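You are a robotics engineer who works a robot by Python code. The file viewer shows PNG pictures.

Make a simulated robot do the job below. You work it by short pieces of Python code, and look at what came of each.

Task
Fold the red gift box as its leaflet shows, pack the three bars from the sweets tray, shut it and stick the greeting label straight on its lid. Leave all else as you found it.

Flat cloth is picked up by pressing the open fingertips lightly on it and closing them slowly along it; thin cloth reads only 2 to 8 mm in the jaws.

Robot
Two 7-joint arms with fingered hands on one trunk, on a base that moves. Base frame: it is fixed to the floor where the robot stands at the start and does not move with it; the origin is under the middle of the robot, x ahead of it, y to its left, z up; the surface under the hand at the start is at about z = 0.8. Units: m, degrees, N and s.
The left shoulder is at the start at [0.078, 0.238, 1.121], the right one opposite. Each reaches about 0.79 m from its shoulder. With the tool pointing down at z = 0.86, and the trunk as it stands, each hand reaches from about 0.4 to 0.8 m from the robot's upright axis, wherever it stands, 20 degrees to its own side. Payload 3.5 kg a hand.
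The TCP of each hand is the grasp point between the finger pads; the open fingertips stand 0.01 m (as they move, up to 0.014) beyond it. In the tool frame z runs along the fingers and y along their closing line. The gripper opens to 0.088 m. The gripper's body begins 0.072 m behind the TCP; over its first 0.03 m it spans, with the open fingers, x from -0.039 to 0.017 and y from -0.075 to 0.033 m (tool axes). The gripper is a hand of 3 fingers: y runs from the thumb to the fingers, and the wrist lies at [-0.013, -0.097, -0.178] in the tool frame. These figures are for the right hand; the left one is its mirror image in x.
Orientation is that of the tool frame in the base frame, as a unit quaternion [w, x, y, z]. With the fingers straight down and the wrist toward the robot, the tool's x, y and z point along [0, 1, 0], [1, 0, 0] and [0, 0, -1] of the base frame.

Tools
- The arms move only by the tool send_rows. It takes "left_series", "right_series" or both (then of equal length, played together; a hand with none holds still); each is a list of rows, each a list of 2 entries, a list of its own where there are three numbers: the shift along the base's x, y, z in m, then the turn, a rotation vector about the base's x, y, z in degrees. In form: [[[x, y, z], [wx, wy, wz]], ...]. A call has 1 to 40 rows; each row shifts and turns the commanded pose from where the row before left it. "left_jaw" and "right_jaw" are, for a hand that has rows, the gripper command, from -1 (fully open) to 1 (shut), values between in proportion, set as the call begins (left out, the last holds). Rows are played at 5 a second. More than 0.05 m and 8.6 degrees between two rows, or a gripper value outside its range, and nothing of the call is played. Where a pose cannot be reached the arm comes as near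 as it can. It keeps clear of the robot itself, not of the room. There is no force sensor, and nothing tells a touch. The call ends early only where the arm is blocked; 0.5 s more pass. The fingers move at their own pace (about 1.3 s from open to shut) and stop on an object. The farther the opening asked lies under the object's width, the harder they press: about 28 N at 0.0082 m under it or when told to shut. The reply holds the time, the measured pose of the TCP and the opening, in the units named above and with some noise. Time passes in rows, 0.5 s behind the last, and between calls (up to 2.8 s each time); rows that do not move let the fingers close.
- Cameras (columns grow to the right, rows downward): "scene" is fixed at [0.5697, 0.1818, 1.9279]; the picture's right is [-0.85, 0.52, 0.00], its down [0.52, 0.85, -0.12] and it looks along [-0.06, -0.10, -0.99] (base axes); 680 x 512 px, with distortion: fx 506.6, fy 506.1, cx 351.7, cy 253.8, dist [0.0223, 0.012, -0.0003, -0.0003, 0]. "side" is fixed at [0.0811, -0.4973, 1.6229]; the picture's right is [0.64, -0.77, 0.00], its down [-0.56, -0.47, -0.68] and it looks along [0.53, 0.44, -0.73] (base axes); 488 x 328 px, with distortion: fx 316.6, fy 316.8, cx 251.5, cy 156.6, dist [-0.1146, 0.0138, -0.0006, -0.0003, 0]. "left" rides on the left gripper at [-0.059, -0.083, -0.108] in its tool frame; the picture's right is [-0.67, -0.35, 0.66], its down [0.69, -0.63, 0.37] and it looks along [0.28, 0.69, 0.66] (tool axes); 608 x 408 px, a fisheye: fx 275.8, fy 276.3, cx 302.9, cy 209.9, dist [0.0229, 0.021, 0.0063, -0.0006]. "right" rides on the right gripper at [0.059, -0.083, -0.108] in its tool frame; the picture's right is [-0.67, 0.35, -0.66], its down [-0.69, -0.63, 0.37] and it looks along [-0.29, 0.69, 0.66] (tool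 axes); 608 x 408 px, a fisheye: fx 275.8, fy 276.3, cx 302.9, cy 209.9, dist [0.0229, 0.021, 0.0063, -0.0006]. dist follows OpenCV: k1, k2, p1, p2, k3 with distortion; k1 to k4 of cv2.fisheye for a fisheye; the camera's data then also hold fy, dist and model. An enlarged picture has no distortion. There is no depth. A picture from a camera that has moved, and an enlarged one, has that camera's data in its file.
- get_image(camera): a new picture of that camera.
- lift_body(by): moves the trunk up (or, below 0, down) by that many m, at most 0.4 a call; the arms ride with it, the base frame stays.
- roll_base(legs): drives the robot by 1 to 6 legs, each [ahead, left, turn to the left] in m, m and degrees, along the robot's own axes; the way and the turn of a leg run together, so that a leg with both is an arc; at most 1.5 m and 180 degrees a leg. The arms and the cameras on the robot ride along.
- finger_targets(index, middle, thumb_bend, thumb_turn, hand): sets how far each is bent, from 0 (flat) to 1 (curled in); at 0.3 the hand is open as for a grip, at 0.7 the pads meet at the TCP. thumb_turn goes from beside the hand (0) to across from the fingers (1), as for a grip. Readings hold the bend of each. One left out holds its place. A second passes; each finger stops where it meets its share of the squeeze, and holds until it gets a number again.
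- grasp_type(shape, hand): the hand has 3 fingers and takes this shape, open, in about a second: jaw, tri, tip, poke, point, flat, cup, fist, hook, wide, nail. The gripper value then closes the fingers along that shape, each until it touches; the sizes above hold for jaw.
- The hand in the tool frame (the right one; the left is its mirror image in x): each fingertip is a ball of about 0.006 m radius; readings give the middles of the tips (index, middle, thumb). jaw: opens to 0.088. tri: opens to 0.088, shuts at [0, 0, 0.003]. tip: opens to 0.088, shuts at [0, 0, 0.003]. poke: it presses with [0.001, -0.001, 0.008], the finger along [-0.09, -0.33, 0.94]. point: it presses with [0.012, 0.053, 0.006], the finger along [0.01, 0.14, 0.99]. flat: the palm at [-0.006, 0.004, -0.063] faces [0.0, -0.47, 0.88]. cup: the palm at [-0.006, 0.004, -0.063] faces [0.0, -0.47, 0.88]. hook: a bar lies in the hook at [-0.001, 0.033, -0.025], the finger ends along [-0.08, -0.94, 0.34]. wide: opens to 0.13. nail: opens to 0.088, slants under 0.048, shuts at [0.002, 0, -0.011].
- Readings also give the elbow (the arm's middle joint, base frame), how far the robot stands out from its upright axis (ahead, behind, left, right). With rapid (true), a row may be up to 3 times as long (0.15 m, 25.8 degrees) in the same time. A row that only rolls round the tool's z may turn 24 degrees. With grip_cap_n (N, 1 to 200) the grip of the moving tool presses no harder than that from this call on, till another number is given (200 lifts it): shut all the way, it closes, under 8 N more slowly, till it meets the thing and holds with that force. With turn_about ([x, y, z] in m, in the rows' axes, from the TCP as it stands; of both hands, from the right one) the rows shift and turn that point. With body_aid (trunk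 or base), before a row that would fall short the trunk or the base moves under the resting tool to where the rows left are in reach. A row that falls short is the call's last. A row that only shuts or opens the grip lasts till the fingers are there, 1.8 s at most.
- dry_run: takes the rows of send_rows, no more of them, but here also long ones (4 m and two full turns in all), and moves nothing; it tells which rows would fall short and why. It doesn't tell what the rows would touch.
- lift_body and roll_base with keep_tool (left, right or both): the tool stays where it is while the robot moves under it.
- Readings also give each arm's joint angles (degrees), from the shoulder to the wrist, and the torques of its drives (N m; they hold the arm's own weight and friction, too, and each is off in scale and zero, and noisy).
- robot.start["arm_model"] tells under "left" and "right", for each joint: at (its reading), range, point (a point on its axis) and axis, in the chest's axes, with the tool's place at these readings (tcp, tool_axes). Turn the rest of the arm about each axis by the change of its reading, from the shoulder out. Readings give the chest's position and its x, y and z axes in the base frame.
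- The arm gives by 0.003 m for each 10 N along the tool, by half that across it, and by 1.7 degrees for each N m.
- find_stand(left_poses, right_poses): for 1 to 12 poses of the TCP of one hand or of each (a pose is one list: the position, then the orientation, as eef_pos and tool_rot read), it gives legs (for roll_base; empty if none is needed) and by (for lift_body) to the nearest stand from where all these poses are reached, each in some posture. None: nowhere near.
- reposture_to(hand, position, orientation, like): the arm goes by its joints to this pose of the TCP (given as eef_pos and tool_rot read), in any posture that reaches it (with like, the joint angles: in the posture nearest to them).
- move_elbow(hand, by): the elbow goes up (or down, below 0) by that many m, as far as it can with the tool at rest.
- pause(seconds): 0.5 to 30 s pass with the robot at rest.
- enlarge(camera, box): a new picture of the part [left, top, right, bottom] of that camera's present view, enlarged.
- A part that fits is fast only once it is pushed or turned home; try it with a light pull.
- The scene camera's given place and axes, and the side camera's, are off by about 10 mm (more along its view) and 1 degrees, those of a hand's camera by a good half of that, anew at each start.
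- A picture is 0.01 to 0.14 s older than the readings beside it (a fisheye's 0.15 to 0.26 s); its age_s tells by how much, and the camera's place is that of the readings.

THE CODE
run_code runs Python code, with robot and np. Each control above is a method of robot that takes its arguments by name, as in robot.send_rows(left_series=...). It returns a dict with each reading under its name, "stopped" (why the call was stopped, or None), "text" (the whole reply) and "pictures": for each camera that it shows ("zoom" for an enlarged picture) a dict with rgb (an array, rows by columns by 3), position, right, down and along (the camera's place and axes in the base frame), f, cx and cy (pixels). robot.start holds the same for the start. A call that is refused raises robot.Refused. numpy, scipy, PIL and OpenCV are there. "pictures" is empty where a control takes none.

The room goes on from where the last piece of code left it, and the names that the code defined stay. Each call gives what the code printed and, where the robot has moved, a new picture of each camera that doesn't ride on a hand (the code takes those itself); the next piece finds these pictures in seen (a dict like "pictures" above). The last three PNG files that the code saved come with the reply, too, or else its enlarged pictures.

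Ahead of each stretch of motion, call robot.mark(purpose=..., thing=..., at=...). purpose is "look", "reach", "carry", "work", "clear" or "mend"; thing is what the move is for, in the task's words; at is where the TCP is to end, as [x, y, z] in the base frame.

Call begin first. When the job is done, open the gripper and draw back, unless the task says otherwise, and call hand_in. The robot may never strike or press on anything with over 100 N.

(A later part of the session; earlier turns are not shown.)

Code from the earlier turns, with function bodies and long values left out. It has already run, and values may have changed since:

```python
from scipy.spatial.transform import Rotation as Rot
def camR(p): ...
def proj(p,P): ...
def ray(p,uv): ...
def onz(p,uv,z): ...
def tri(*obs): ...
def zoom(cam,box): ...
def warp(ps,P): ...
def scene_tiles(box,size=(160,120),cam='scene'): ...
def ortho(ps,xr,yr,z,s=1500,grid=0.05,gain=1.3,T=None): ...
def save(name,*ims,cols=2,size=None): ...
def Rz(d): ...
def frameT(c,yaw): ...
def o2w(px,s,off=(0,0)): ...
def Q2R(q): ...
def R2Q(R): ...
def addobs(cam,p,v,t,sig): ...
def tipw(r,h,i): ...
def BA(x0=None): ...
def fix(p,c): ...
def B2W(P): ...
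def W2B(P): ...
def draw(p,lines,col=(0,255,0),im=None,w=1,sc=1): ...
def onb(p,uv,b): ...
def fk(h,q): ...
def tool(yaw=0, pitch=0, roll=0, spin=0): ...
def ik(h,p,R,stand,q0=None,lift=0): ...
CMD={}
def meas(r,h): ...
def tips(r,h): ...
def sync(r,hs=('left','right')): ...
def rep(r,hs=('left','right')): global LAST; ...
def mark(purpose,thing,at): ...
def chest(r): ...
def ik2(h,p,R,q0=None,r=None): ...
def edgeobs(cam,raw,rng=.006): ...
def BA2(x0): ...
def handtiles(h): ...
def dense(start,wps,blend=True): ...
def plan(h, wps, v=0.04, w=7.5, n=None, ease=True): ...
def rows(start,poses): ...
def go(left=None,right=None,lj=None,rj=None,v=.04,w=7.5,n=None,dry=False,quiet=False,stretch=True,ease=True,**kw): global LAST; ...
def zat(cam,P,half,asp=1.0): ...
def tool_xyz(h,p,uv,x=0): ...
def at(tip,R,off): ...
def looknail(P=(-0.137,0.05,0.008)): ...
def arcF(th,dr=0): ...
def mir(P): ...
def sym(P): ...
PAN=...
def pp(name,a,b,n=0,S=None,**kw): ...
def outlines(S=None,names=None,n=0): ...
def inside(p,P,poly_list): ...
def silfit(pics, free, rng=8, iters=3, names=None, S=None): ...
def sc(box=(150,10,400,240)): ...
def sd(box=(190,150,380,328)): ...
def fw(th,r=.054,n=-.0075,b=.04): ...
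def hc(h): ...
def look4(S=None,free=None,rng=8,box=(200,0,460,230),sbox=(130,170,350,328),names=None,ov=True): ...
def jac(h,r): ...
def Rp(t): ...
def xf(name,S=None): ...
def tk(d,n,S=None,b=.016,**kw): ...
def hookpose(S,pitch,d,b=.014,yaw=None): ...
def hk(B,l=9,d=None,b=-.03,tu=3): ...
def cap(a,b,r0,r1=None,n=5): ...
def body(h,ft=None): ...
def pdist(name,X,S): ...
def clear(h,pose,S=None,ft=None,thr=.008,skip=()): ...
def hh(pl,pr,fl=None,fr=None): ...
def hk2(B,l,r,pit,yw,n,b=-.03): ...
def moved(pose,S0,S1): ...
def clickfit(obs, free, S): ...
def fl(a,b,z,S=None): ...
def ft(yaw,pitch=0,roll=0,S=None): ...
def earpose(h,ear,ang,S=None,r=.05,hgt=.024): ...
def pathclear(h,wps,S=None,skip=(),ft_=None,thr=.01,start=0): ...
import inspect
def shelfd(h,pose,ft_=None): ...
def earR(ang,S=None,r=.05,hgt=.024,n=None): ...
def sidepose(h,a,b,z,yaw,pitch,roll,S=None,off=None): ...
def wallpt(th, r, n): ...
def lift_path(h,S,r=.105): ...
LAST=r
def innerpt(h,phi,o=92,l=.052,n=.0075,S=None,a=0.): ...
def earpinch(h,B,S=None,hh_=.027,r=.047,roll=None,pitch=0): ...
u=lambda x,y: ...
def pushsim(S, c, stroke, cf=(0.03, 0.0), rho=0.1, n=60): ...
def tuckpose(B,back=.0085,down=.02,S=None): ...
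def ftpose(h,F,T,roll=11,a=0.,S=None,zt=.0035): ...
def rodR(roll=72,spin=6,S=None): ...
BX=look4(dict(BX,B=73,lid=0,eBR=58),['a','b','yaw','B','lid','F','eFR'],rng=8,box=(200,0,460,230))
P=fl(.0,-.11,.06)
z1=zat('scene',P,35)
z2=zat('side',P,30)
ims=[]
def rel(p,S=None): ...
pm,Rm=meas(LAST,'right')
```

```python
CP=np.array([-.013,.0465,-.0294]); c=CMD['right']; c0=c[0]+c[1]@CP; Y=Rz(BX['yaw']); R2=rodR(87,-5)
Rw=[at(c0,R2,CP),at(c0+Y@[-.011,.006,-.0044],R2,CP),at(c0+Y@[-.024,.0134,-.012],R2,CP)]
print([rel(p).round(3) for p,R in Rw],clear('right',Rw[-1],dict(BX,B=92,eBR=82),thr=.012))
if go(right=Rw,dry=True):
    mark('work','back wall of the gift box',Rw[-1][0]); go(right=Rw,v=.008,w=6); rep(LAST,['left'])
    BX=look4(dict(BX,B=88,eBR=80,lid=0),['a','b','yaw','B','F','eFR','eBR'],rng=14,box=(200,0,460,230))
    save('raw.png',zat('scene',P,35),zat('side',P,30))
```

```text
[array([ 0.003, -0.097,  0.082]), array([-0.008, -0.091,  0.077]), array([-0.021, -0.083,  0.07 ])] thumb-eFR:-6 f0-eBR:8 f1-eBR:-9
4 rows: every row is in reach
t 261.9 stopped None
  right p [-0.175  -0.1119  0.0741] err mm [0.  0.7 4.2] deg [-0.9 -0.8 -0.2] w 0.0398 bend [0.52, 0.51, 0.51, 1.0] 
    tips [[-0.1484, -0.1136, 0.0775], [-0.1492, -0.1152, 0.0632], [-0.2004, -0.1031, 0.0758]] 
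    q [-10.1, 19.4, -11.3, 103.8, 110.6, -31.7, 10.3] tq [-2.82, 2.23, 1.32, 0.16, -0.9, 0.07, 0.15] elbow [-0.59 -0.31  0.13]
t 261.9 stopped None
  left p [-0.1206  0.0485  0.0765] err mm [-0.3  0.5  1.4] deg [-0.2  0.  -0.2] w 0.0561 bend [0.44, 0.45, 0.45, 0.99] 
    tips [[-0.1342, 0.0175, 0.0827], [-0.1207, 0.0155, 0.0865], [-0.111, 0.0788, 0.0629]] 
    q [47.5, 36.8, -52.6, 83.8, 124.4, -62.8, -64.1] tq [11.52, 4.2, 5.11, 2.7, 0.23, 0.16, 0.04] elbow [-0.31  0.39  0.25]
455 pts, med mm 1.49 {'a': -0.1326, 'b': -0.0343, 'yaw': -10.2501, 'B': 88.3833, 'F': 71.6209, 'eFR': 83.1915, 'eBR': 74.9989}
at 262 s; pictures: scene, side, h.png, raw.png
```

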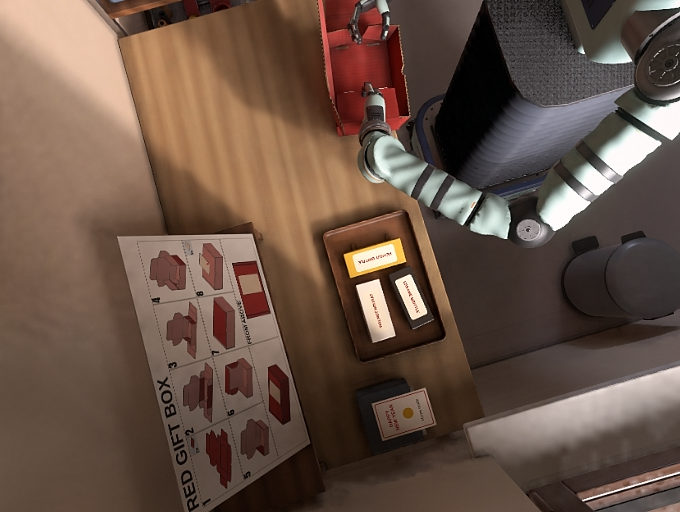

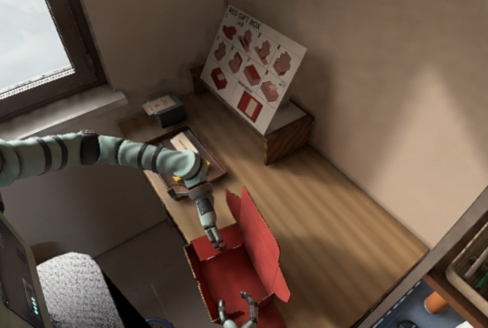

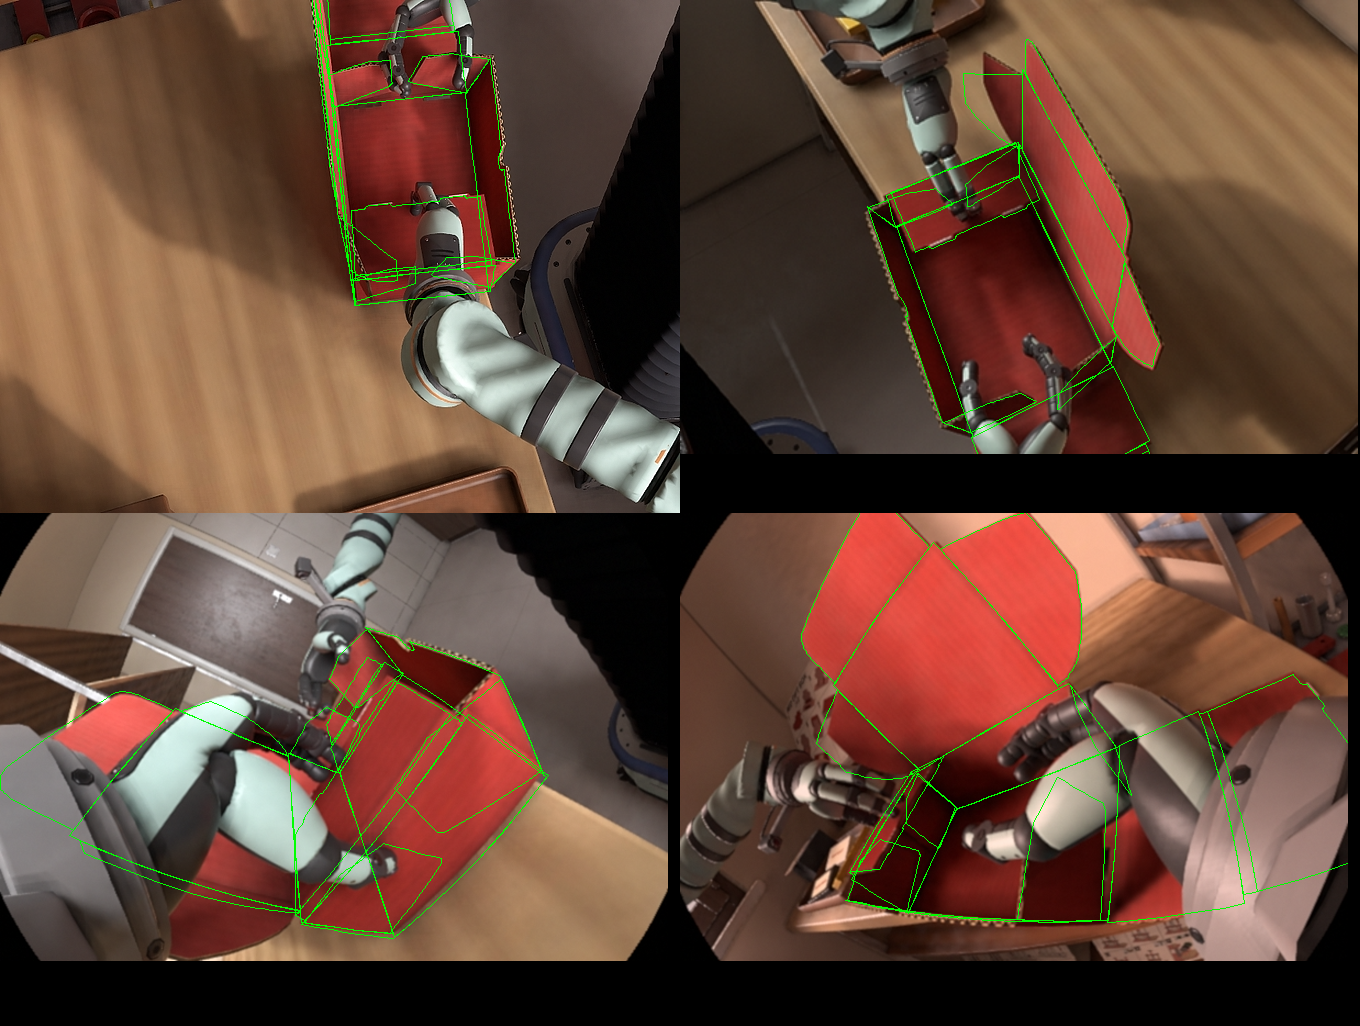

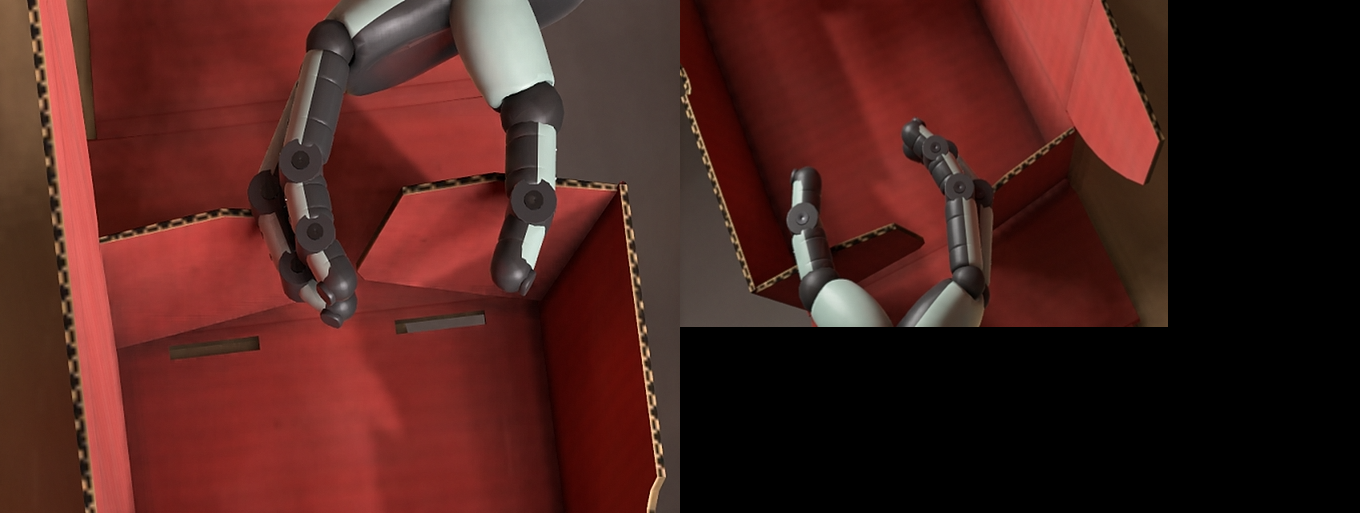

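```python
BX['wL']=18
c=CMD['right']; c0=c[0]+c[1]@CP
R3=Rot.from_rotvec(np.radians(-9)*c[1][:,2]).as_matrix()@c[1]
print((R3@[0,-.038,-.02])[2]-(R3@CP)[2],(c[1]@[0,-.038,-.02])[2]-(c[1]@CP)[2])
ps=at(c0+[0,0,-.002],R3,CP)
mark('work','front wall of the gift box',ps[0]); go(right=[ps],n=2,ease=False)
r=robot.finger_targets(thumb_bend=.8,hand='right'); LAST=r; rep(r)
BX=look4(dict(BX,F=84),['a','b','yaw','B','F','eFR','eBR','wL'],rng=12,box=(200,0,460,230))
save('raw.png',zat('scene',P,35),zat('side',P,30))
```

```text
0.006572258084658752 0.01979539208500409
t 262.8 stopped None
  right p [-0.1774 -0.1129  0.069 ] err mm [-0.3 -0.5  8.4] deg [-1.1  0.2  0.3] w 0.0392 bend [0.52, 0.52, 0.53, 0.94] 
    tips [[-0.1515, -0.114, 0.076], [-0.1507, -0.1167, 0.0609], [-0.2017, -0.1041, 0.0757]] 
    q [-10.3, 13.6, -6.9, 99.3, 120.2, -40.1, -5.4] tq [-6.15, 2.78, 0.39, -4.24, -3.03, 0.04, -0.59] elbow [-0.59 -0.29  0.13]
t 264.1 stopped None
  left p [-0.1223  0.0485  0.0772] err mm [-2.   0.5  2.1] deg [-0.2  0.  -0.2] w 0.0539 bend [0.45, 0.45, 0.45, 0.99] 
    tips [[-0.1361, 0.0187, 0.0835], [-0.1224, 0.0156, 0.0872], [-0.1127, 0.0789, 0.0636]] 
    q [47.5, 36.8, -52.6, 83.7, 124.4, -62.8, -64.2] tq [12.02, 3.61, 5.22, 2.73, 0.35, 0.22, 0.04] elbow [-0.31  0.39  0.25]
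  right p [-0.1769 -0.1108  0.0665] err mm [0.3 1.6 5.9] deg [-1.2 -0.3  0.2] w 0.0186 bend [0.52, 0.52, 0.69, 0.98] 
    tips [[-0.1509, -0.1119, 0.0737], [-0.1504, -0.115, 0.0589], [-0.1847, -0.1069, 0.0717]] 
    q [-10.3, 13.1, -6.6, 98.9, 120.8, -40.7, -6.5] tq [-6.92, 1.95, 0.17, -3.9, -2.73, -0.17, -0.43] elbow [-0.59 -0.28  0.12]
466 pts, med mm 1.7 {'a': -0.1351, 'b': -0.0368, 'yaw': -9.9475, 'B': 88.1744, 'F': 87.9749, 'eFR': 87.7934, 'eBR': 80.7417, 'wL': 15.9848}
at 264 s; pictures: scene, side, h.png, raw.png
```

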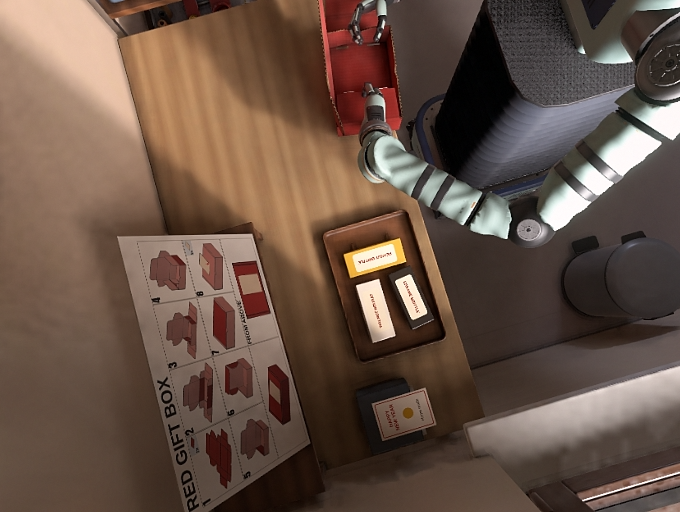

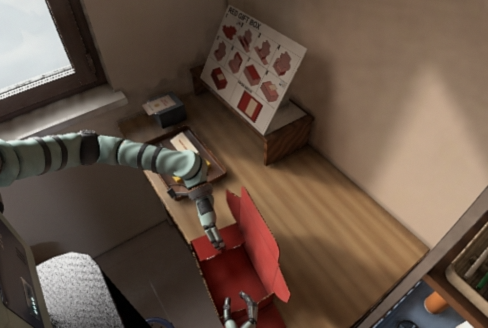

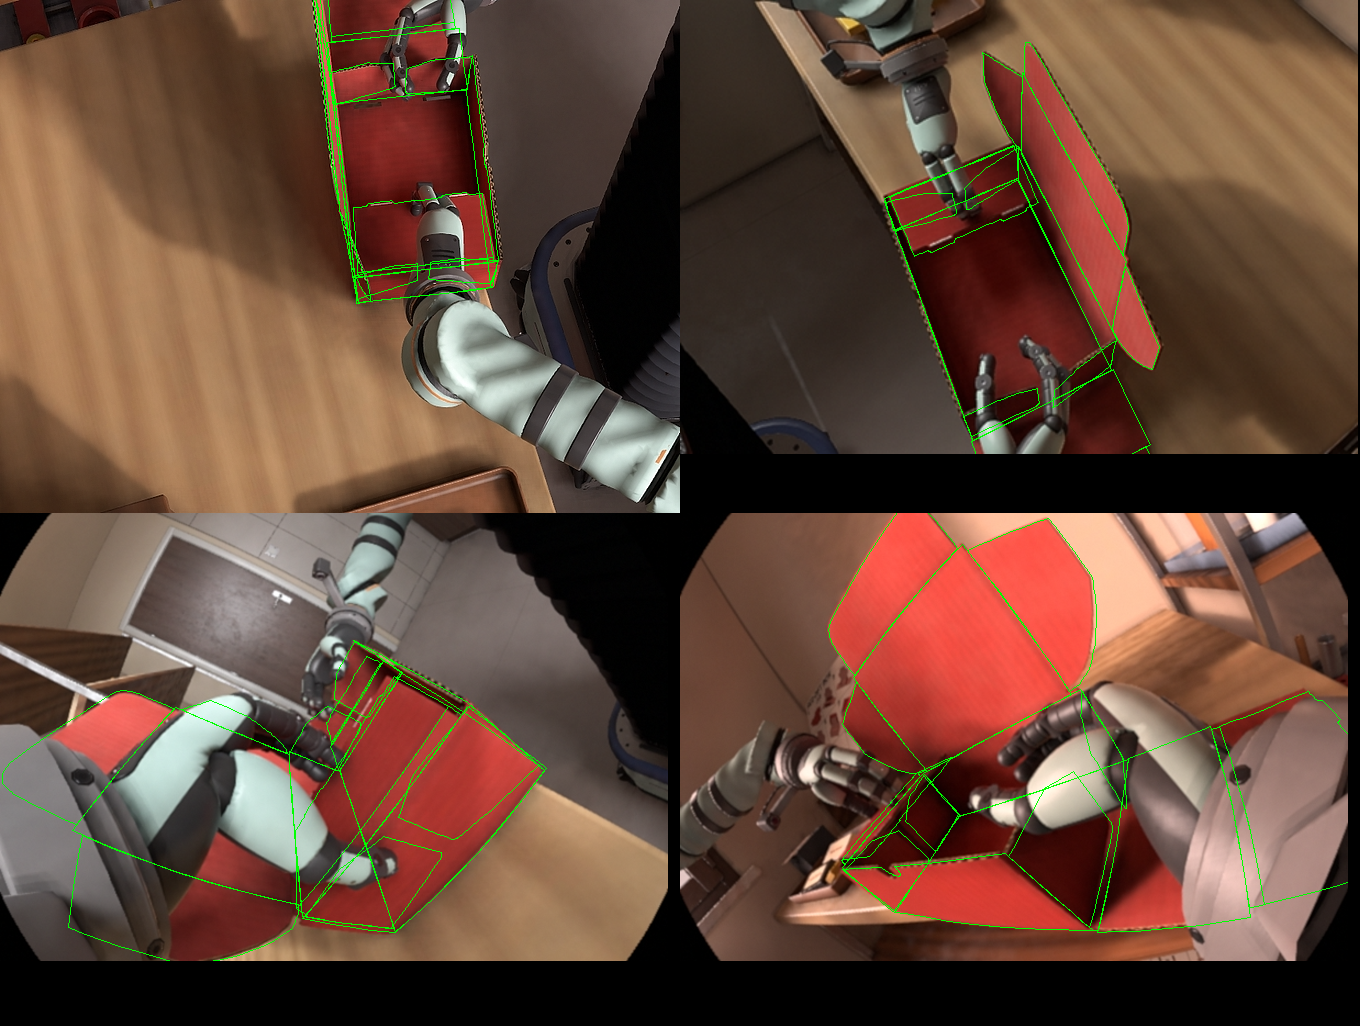

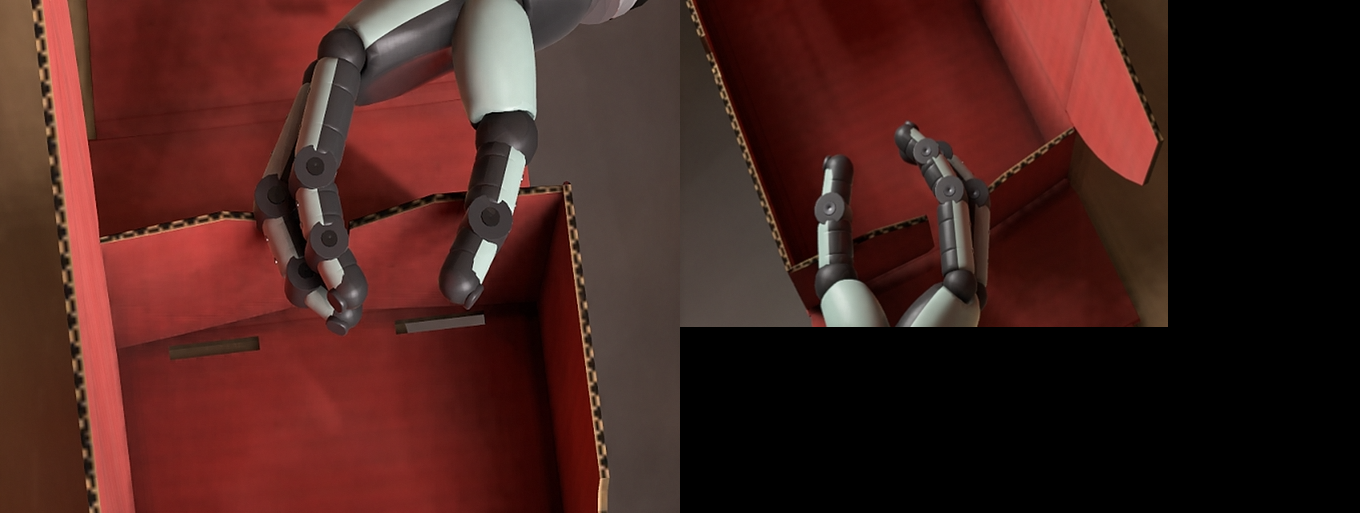

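```python
BX=look4(BX,['a','b','yaw','oL','iL'],rng=6,box=(200,0,460,230),names=['floor','oL','sL','iL','F'])
print([rel(t).round(4) for t in tips(LAST,'left')])
def midpose(h,b,z,pit,roll=11,a=0.,S=None):
    s=1 if h=='left' else -1; S=S or BX; R=ft(-s*90,pit,s*roll,S=S); return (fl(a,s*b,z,S)-R@[s*.001,0,.0035],R)
W=[ftpose('left',F,T_)[0] for F,T_ in [((.0545,.078),(.1175,.0545)),((.0535,.064),(.1178,.044))]]+[midpose('left',.0894,.042,10)]
print(rel(W[0][0]).round(4),rel(CMD['left'][0]).round(4),hh(W[-1],meas(LAST,'right')))
mark('work','left inner side wall of the gift box',W[-1][0])
go(left=W,v=.007,w=4); rep(LAST,['right'])
BX=look4(dict(BX,sL=62,iL=62),['a','b','yaw','B','oL','sL','iL','F'],rng=12,box=(200,0,460,230))
```

```text
187 pts, med mm 0.59 {'a': -0.1354, 'b': -0.0372, 'yaw': -10.0658, 'oL': 87.3978, 'iL': 69.8528}
[array([-0.0105,  0.055 ,  0.0835]), array([0.0036, 0.0543, 0.0872]), array([0.002 , 0.1183, 0.0636])]
[-0.0016  0.0872  0.0693] [-0.0001  0.0866  0.0751] (np.float64(0.113), 'f1-f0')
t 265.8 stopped None
  left p [-0.1231  0.0516  0.0478] err mm [-1.9 -0.   2.6] deg [-0.1  0.  -0.3] w 0.0543 bend [0.45, 0.45, 0.46, 0.99] 
    tips [[-0.1346, 0.0203, 0.0489], [-0.1208, 0.0176, 0.0526], [-0.1156, 0.0833, 0.04]] 
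    q [49.8, 37.5, -59.6, 86.0, 111.1, -55.6, -54.6] tq [11.5, 3.81, 5.19, 2.04, 0.15, -0.02, -0.02] elbow [-0.3   0.39  0.26]
t 265.8 stopped None
  right p [-0.1769 -0.1109  0.0665] err mm [0.3 1.5 5.9] deg [-1.1 -0.3  0.2] w 0.0183 bend [0.52, 0.52, 0.69, 0.98] 
    tips [[-0.151, -0.112, 0.0737], [-0.1504, -0.1151, 0.059], [-0.1848, -0.107, 0.0717]] 
    q [-10.3, 13.0, -6.6, 98.8, 120.9, -40.8, -6.5] tq [-7.09, 2.19, -0.02, -3.35, -2.71, -0.14, -0.43] elbow [-0.59 -0.28  0.12]
461 pts, med mm 1.27 {'a': -0.1347, 'b': -0.0371, 'yaw': -9.8716, 'B': 88.4522, 'oL': 88.0815, 'sL': 29.3968, 'iL': 90.6393, 'F': 87.6998}
at 266 s; pictures: scene, side, h.png
```

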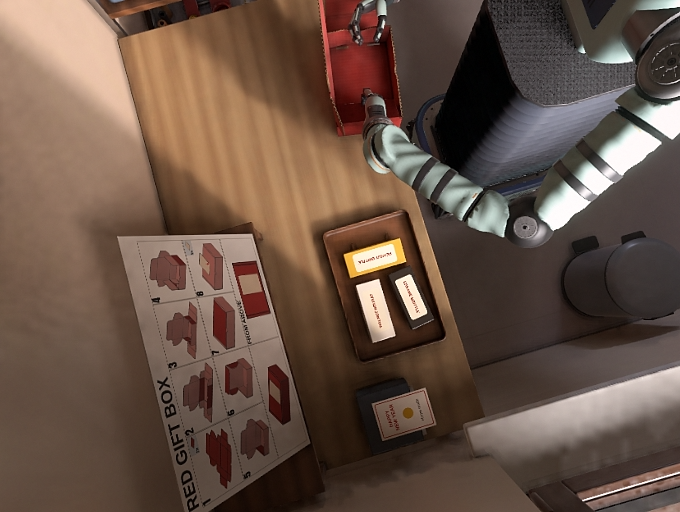

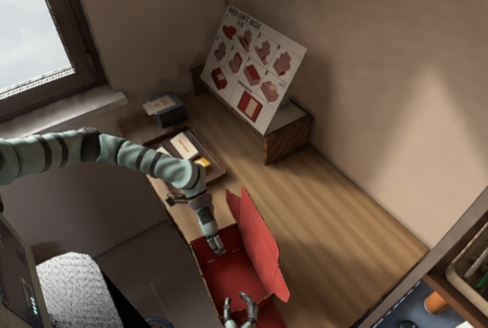

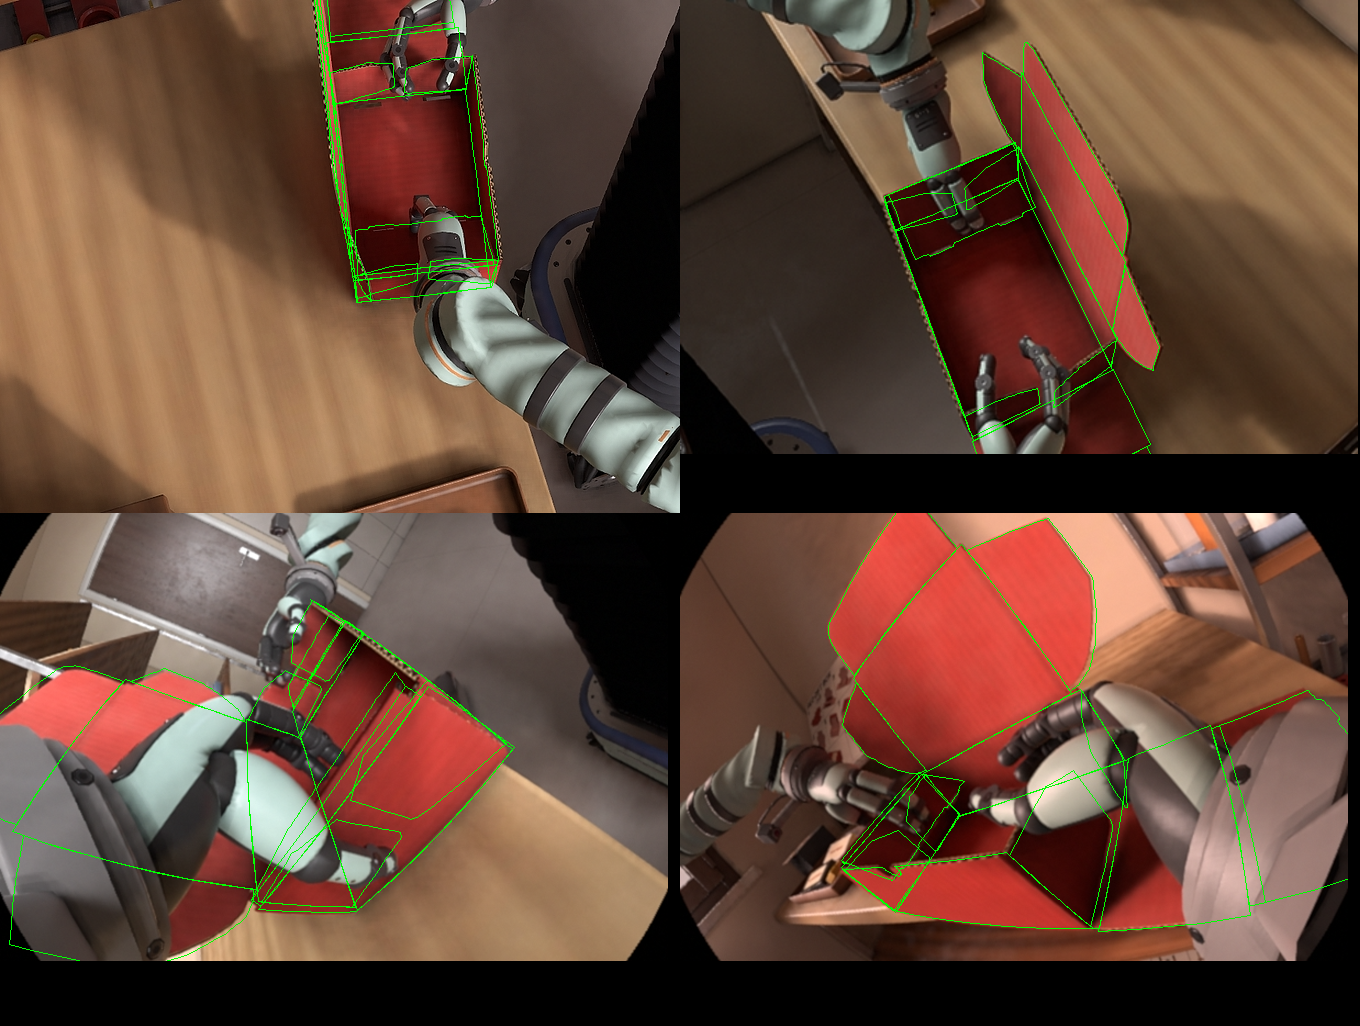

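```python
M2=midpose('left',.097,.031,-2); M3=midpose('left',.1045,.0235,-6)
mark('work','left inner side wall of the gift box',M3[0])
go(left=[M2],lj=.1,n=3,ease=False)
go(left=[M3],lj=.45,n=2,ease=False)
print([rel(t).round(4) for t in tips(LAST,'left')])
BX=look4(dict(BX,sL=65,iL=100),['a','b','yaw','B','oL','sL','iL','F'],rng=12,box=(200,0,460,230))
P=fl(.0,.1,.03)
save('raw.png',zat('side',P,26),zat('right',P,50),zat('left',P,90),zat('scene',P,32))
```

```text
t 266.9 stopped None
  left p [-0.1202  0.0591  0.0355] err mm [-0.5  0.5  1.3] deg [-0.1 -0.1 -0.1] w 0.0387 bend [0.49, 0.51, 0.53, 1.0] 
    tips [[-0.1292, 0.0319, 0.0301], [-0.1155, 0.0311, 0.0322], [-0.1165, 0.0799, 0.034]] 
    q [55.4, 37.5, -67.0, 88.7, 96.9, -56.2, -37.4] tq [12.37, 5.03, 5.24, 0.93, -0.22, -0.18, 0.02] elbow [-0.29  0.38  0.28]
t 267.8 stopped None
  left p [-0.1205  0.0662  0.0297] err mm [-2.1  0.4  3. ] deg [ 0.1  0.2 -0.2] w 0.0348 bend [0.51, 0.52, 0.59, 1.0] 
    tips [[-0.1282, 0.0405, 0.0219], [-0.115, 0.0391, 0.0255], [-0.1178, 0.0823, 0.029]] 
    q [56.9, 37.3, -69.1, 88.7, 93.9, -57.9, -33.0] tq [11.28, 6.2, 4.13, 0.88, -0.33, -0.61, -0.01] elbow [-0.28  0.38  0.28]
[array([-0.0069,  0.0776,  0.0219]), array([0.0064, 0.0784, 0.0255]), array([-0.0039,  0.1205,  0.029 ])]
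391 pts, med mm 1.26 {'a': -0.1344, 'b': -0.0373, 'yaw': -10.0485, 'B': 91.0132, 'oL': 89.9142, 'sL': 26.7475, 'iL': 110.2506, 'F': 87.2877}
at 269 s; pictures: scene, side, h.png, raw.png
```

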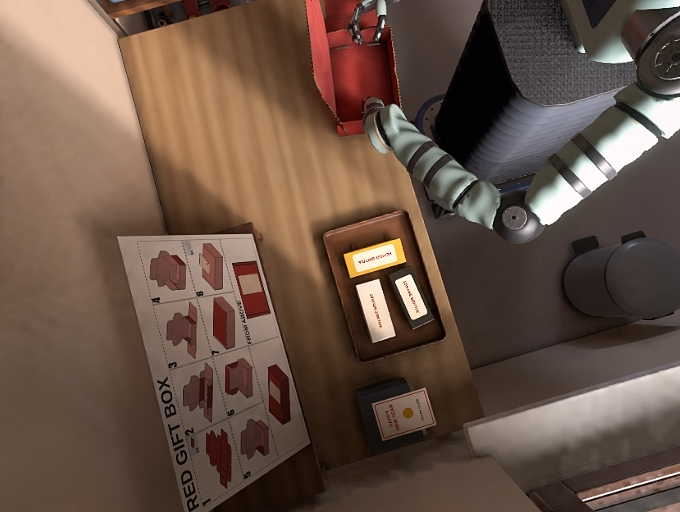

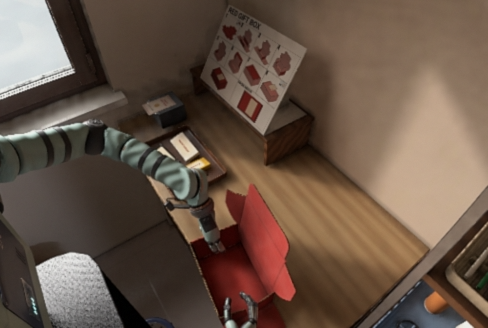

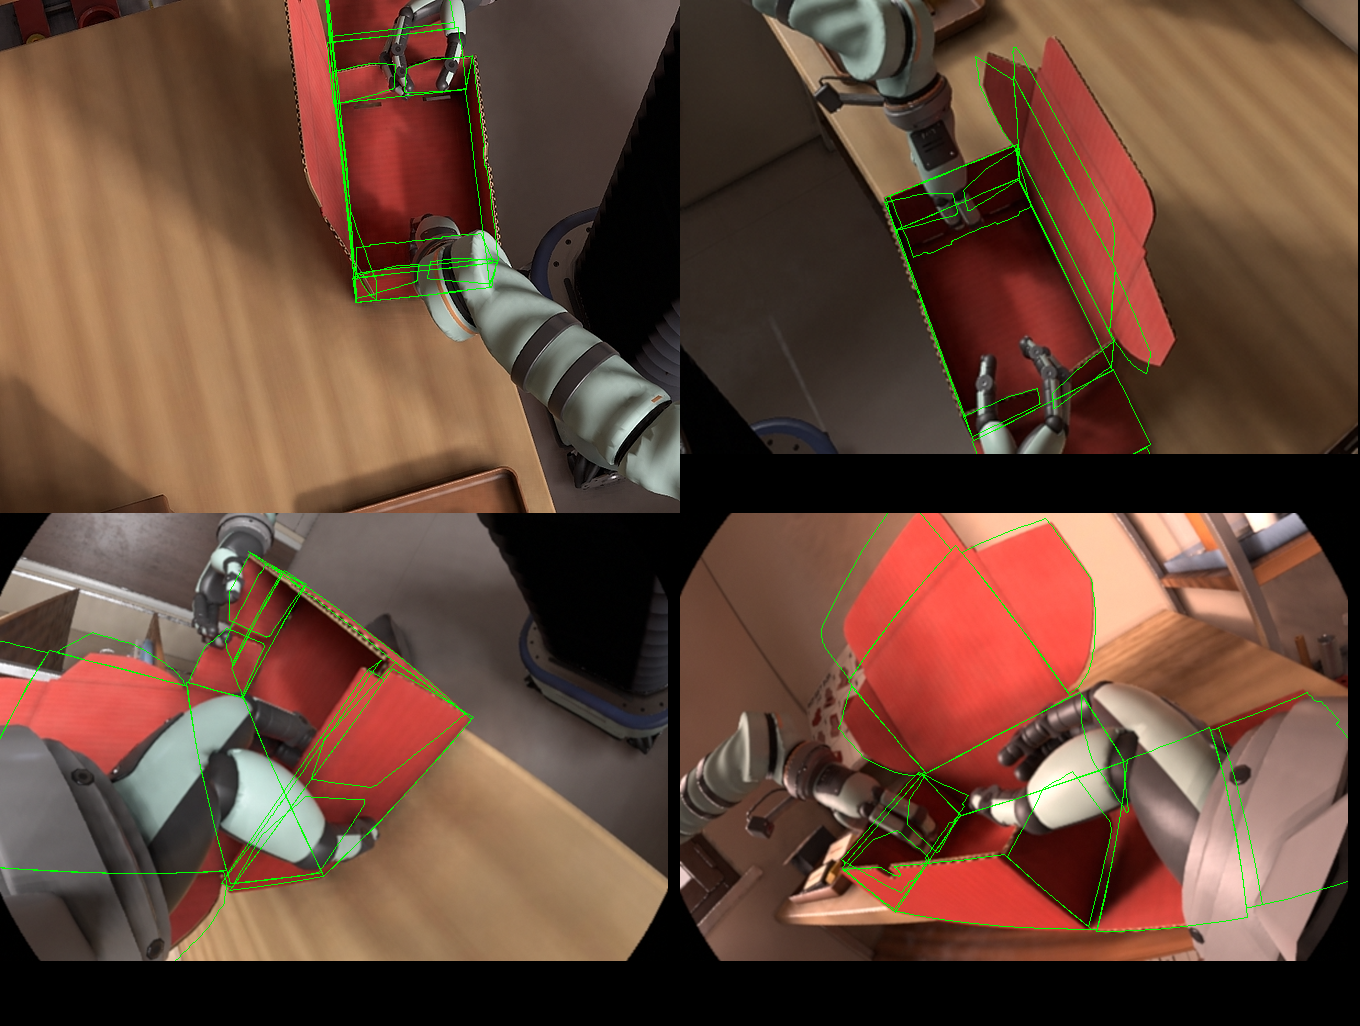

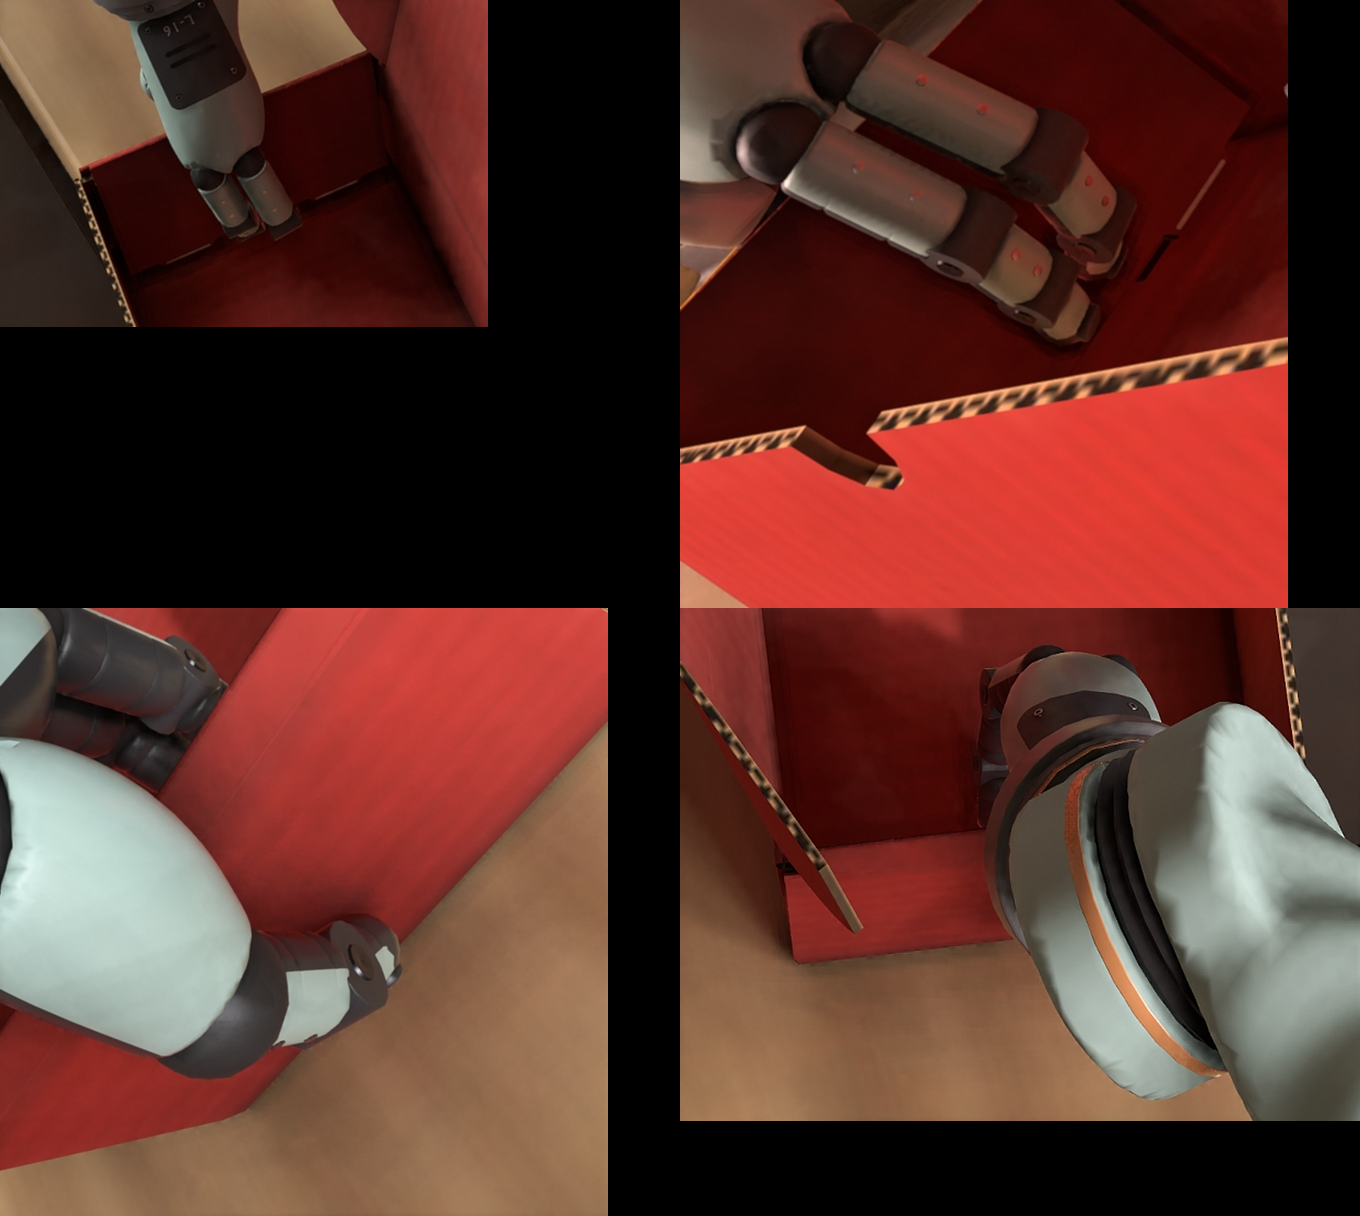

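```python
BX=look4(dict(BX,B=88,lid=-9,wL=35,sL=40,iL=115),['B','lid','wL','oL','iL'],rng=8,box=(200,0,460,230))
zs=[zat('left',fl(-.066,.104,.07),22),zat('left',fl(.066,.104,.07),30),zat('right',fl(.037,.095,.006),16),zat('side',fl(-.04,.1,.04),14),zat('side',fl(.05,.1,.05),14),zat('scene',fl(.06,.1,.06),12)]
save('raw.png',*zs,cols=3,size=.8)
save('raw2.png',*[draw(p,outlines(BX)) for p in zs],cols=3,size=.8)
print(LAST['left_joint torques'],LAST['left_width'])
```

```text
372 pts, med mm 1.03 {'B': 89.3163, 'lid': -8.3607, 'wL': 29.9099, 'oL': 89.9584, 'iL': 121.7927}
[11.28, 6.2, 4.13, 0.88, -0.33, -0.61, -0.01] 0.0348
at 269 s; pictures: h.png, raw.png, raw2.png
```

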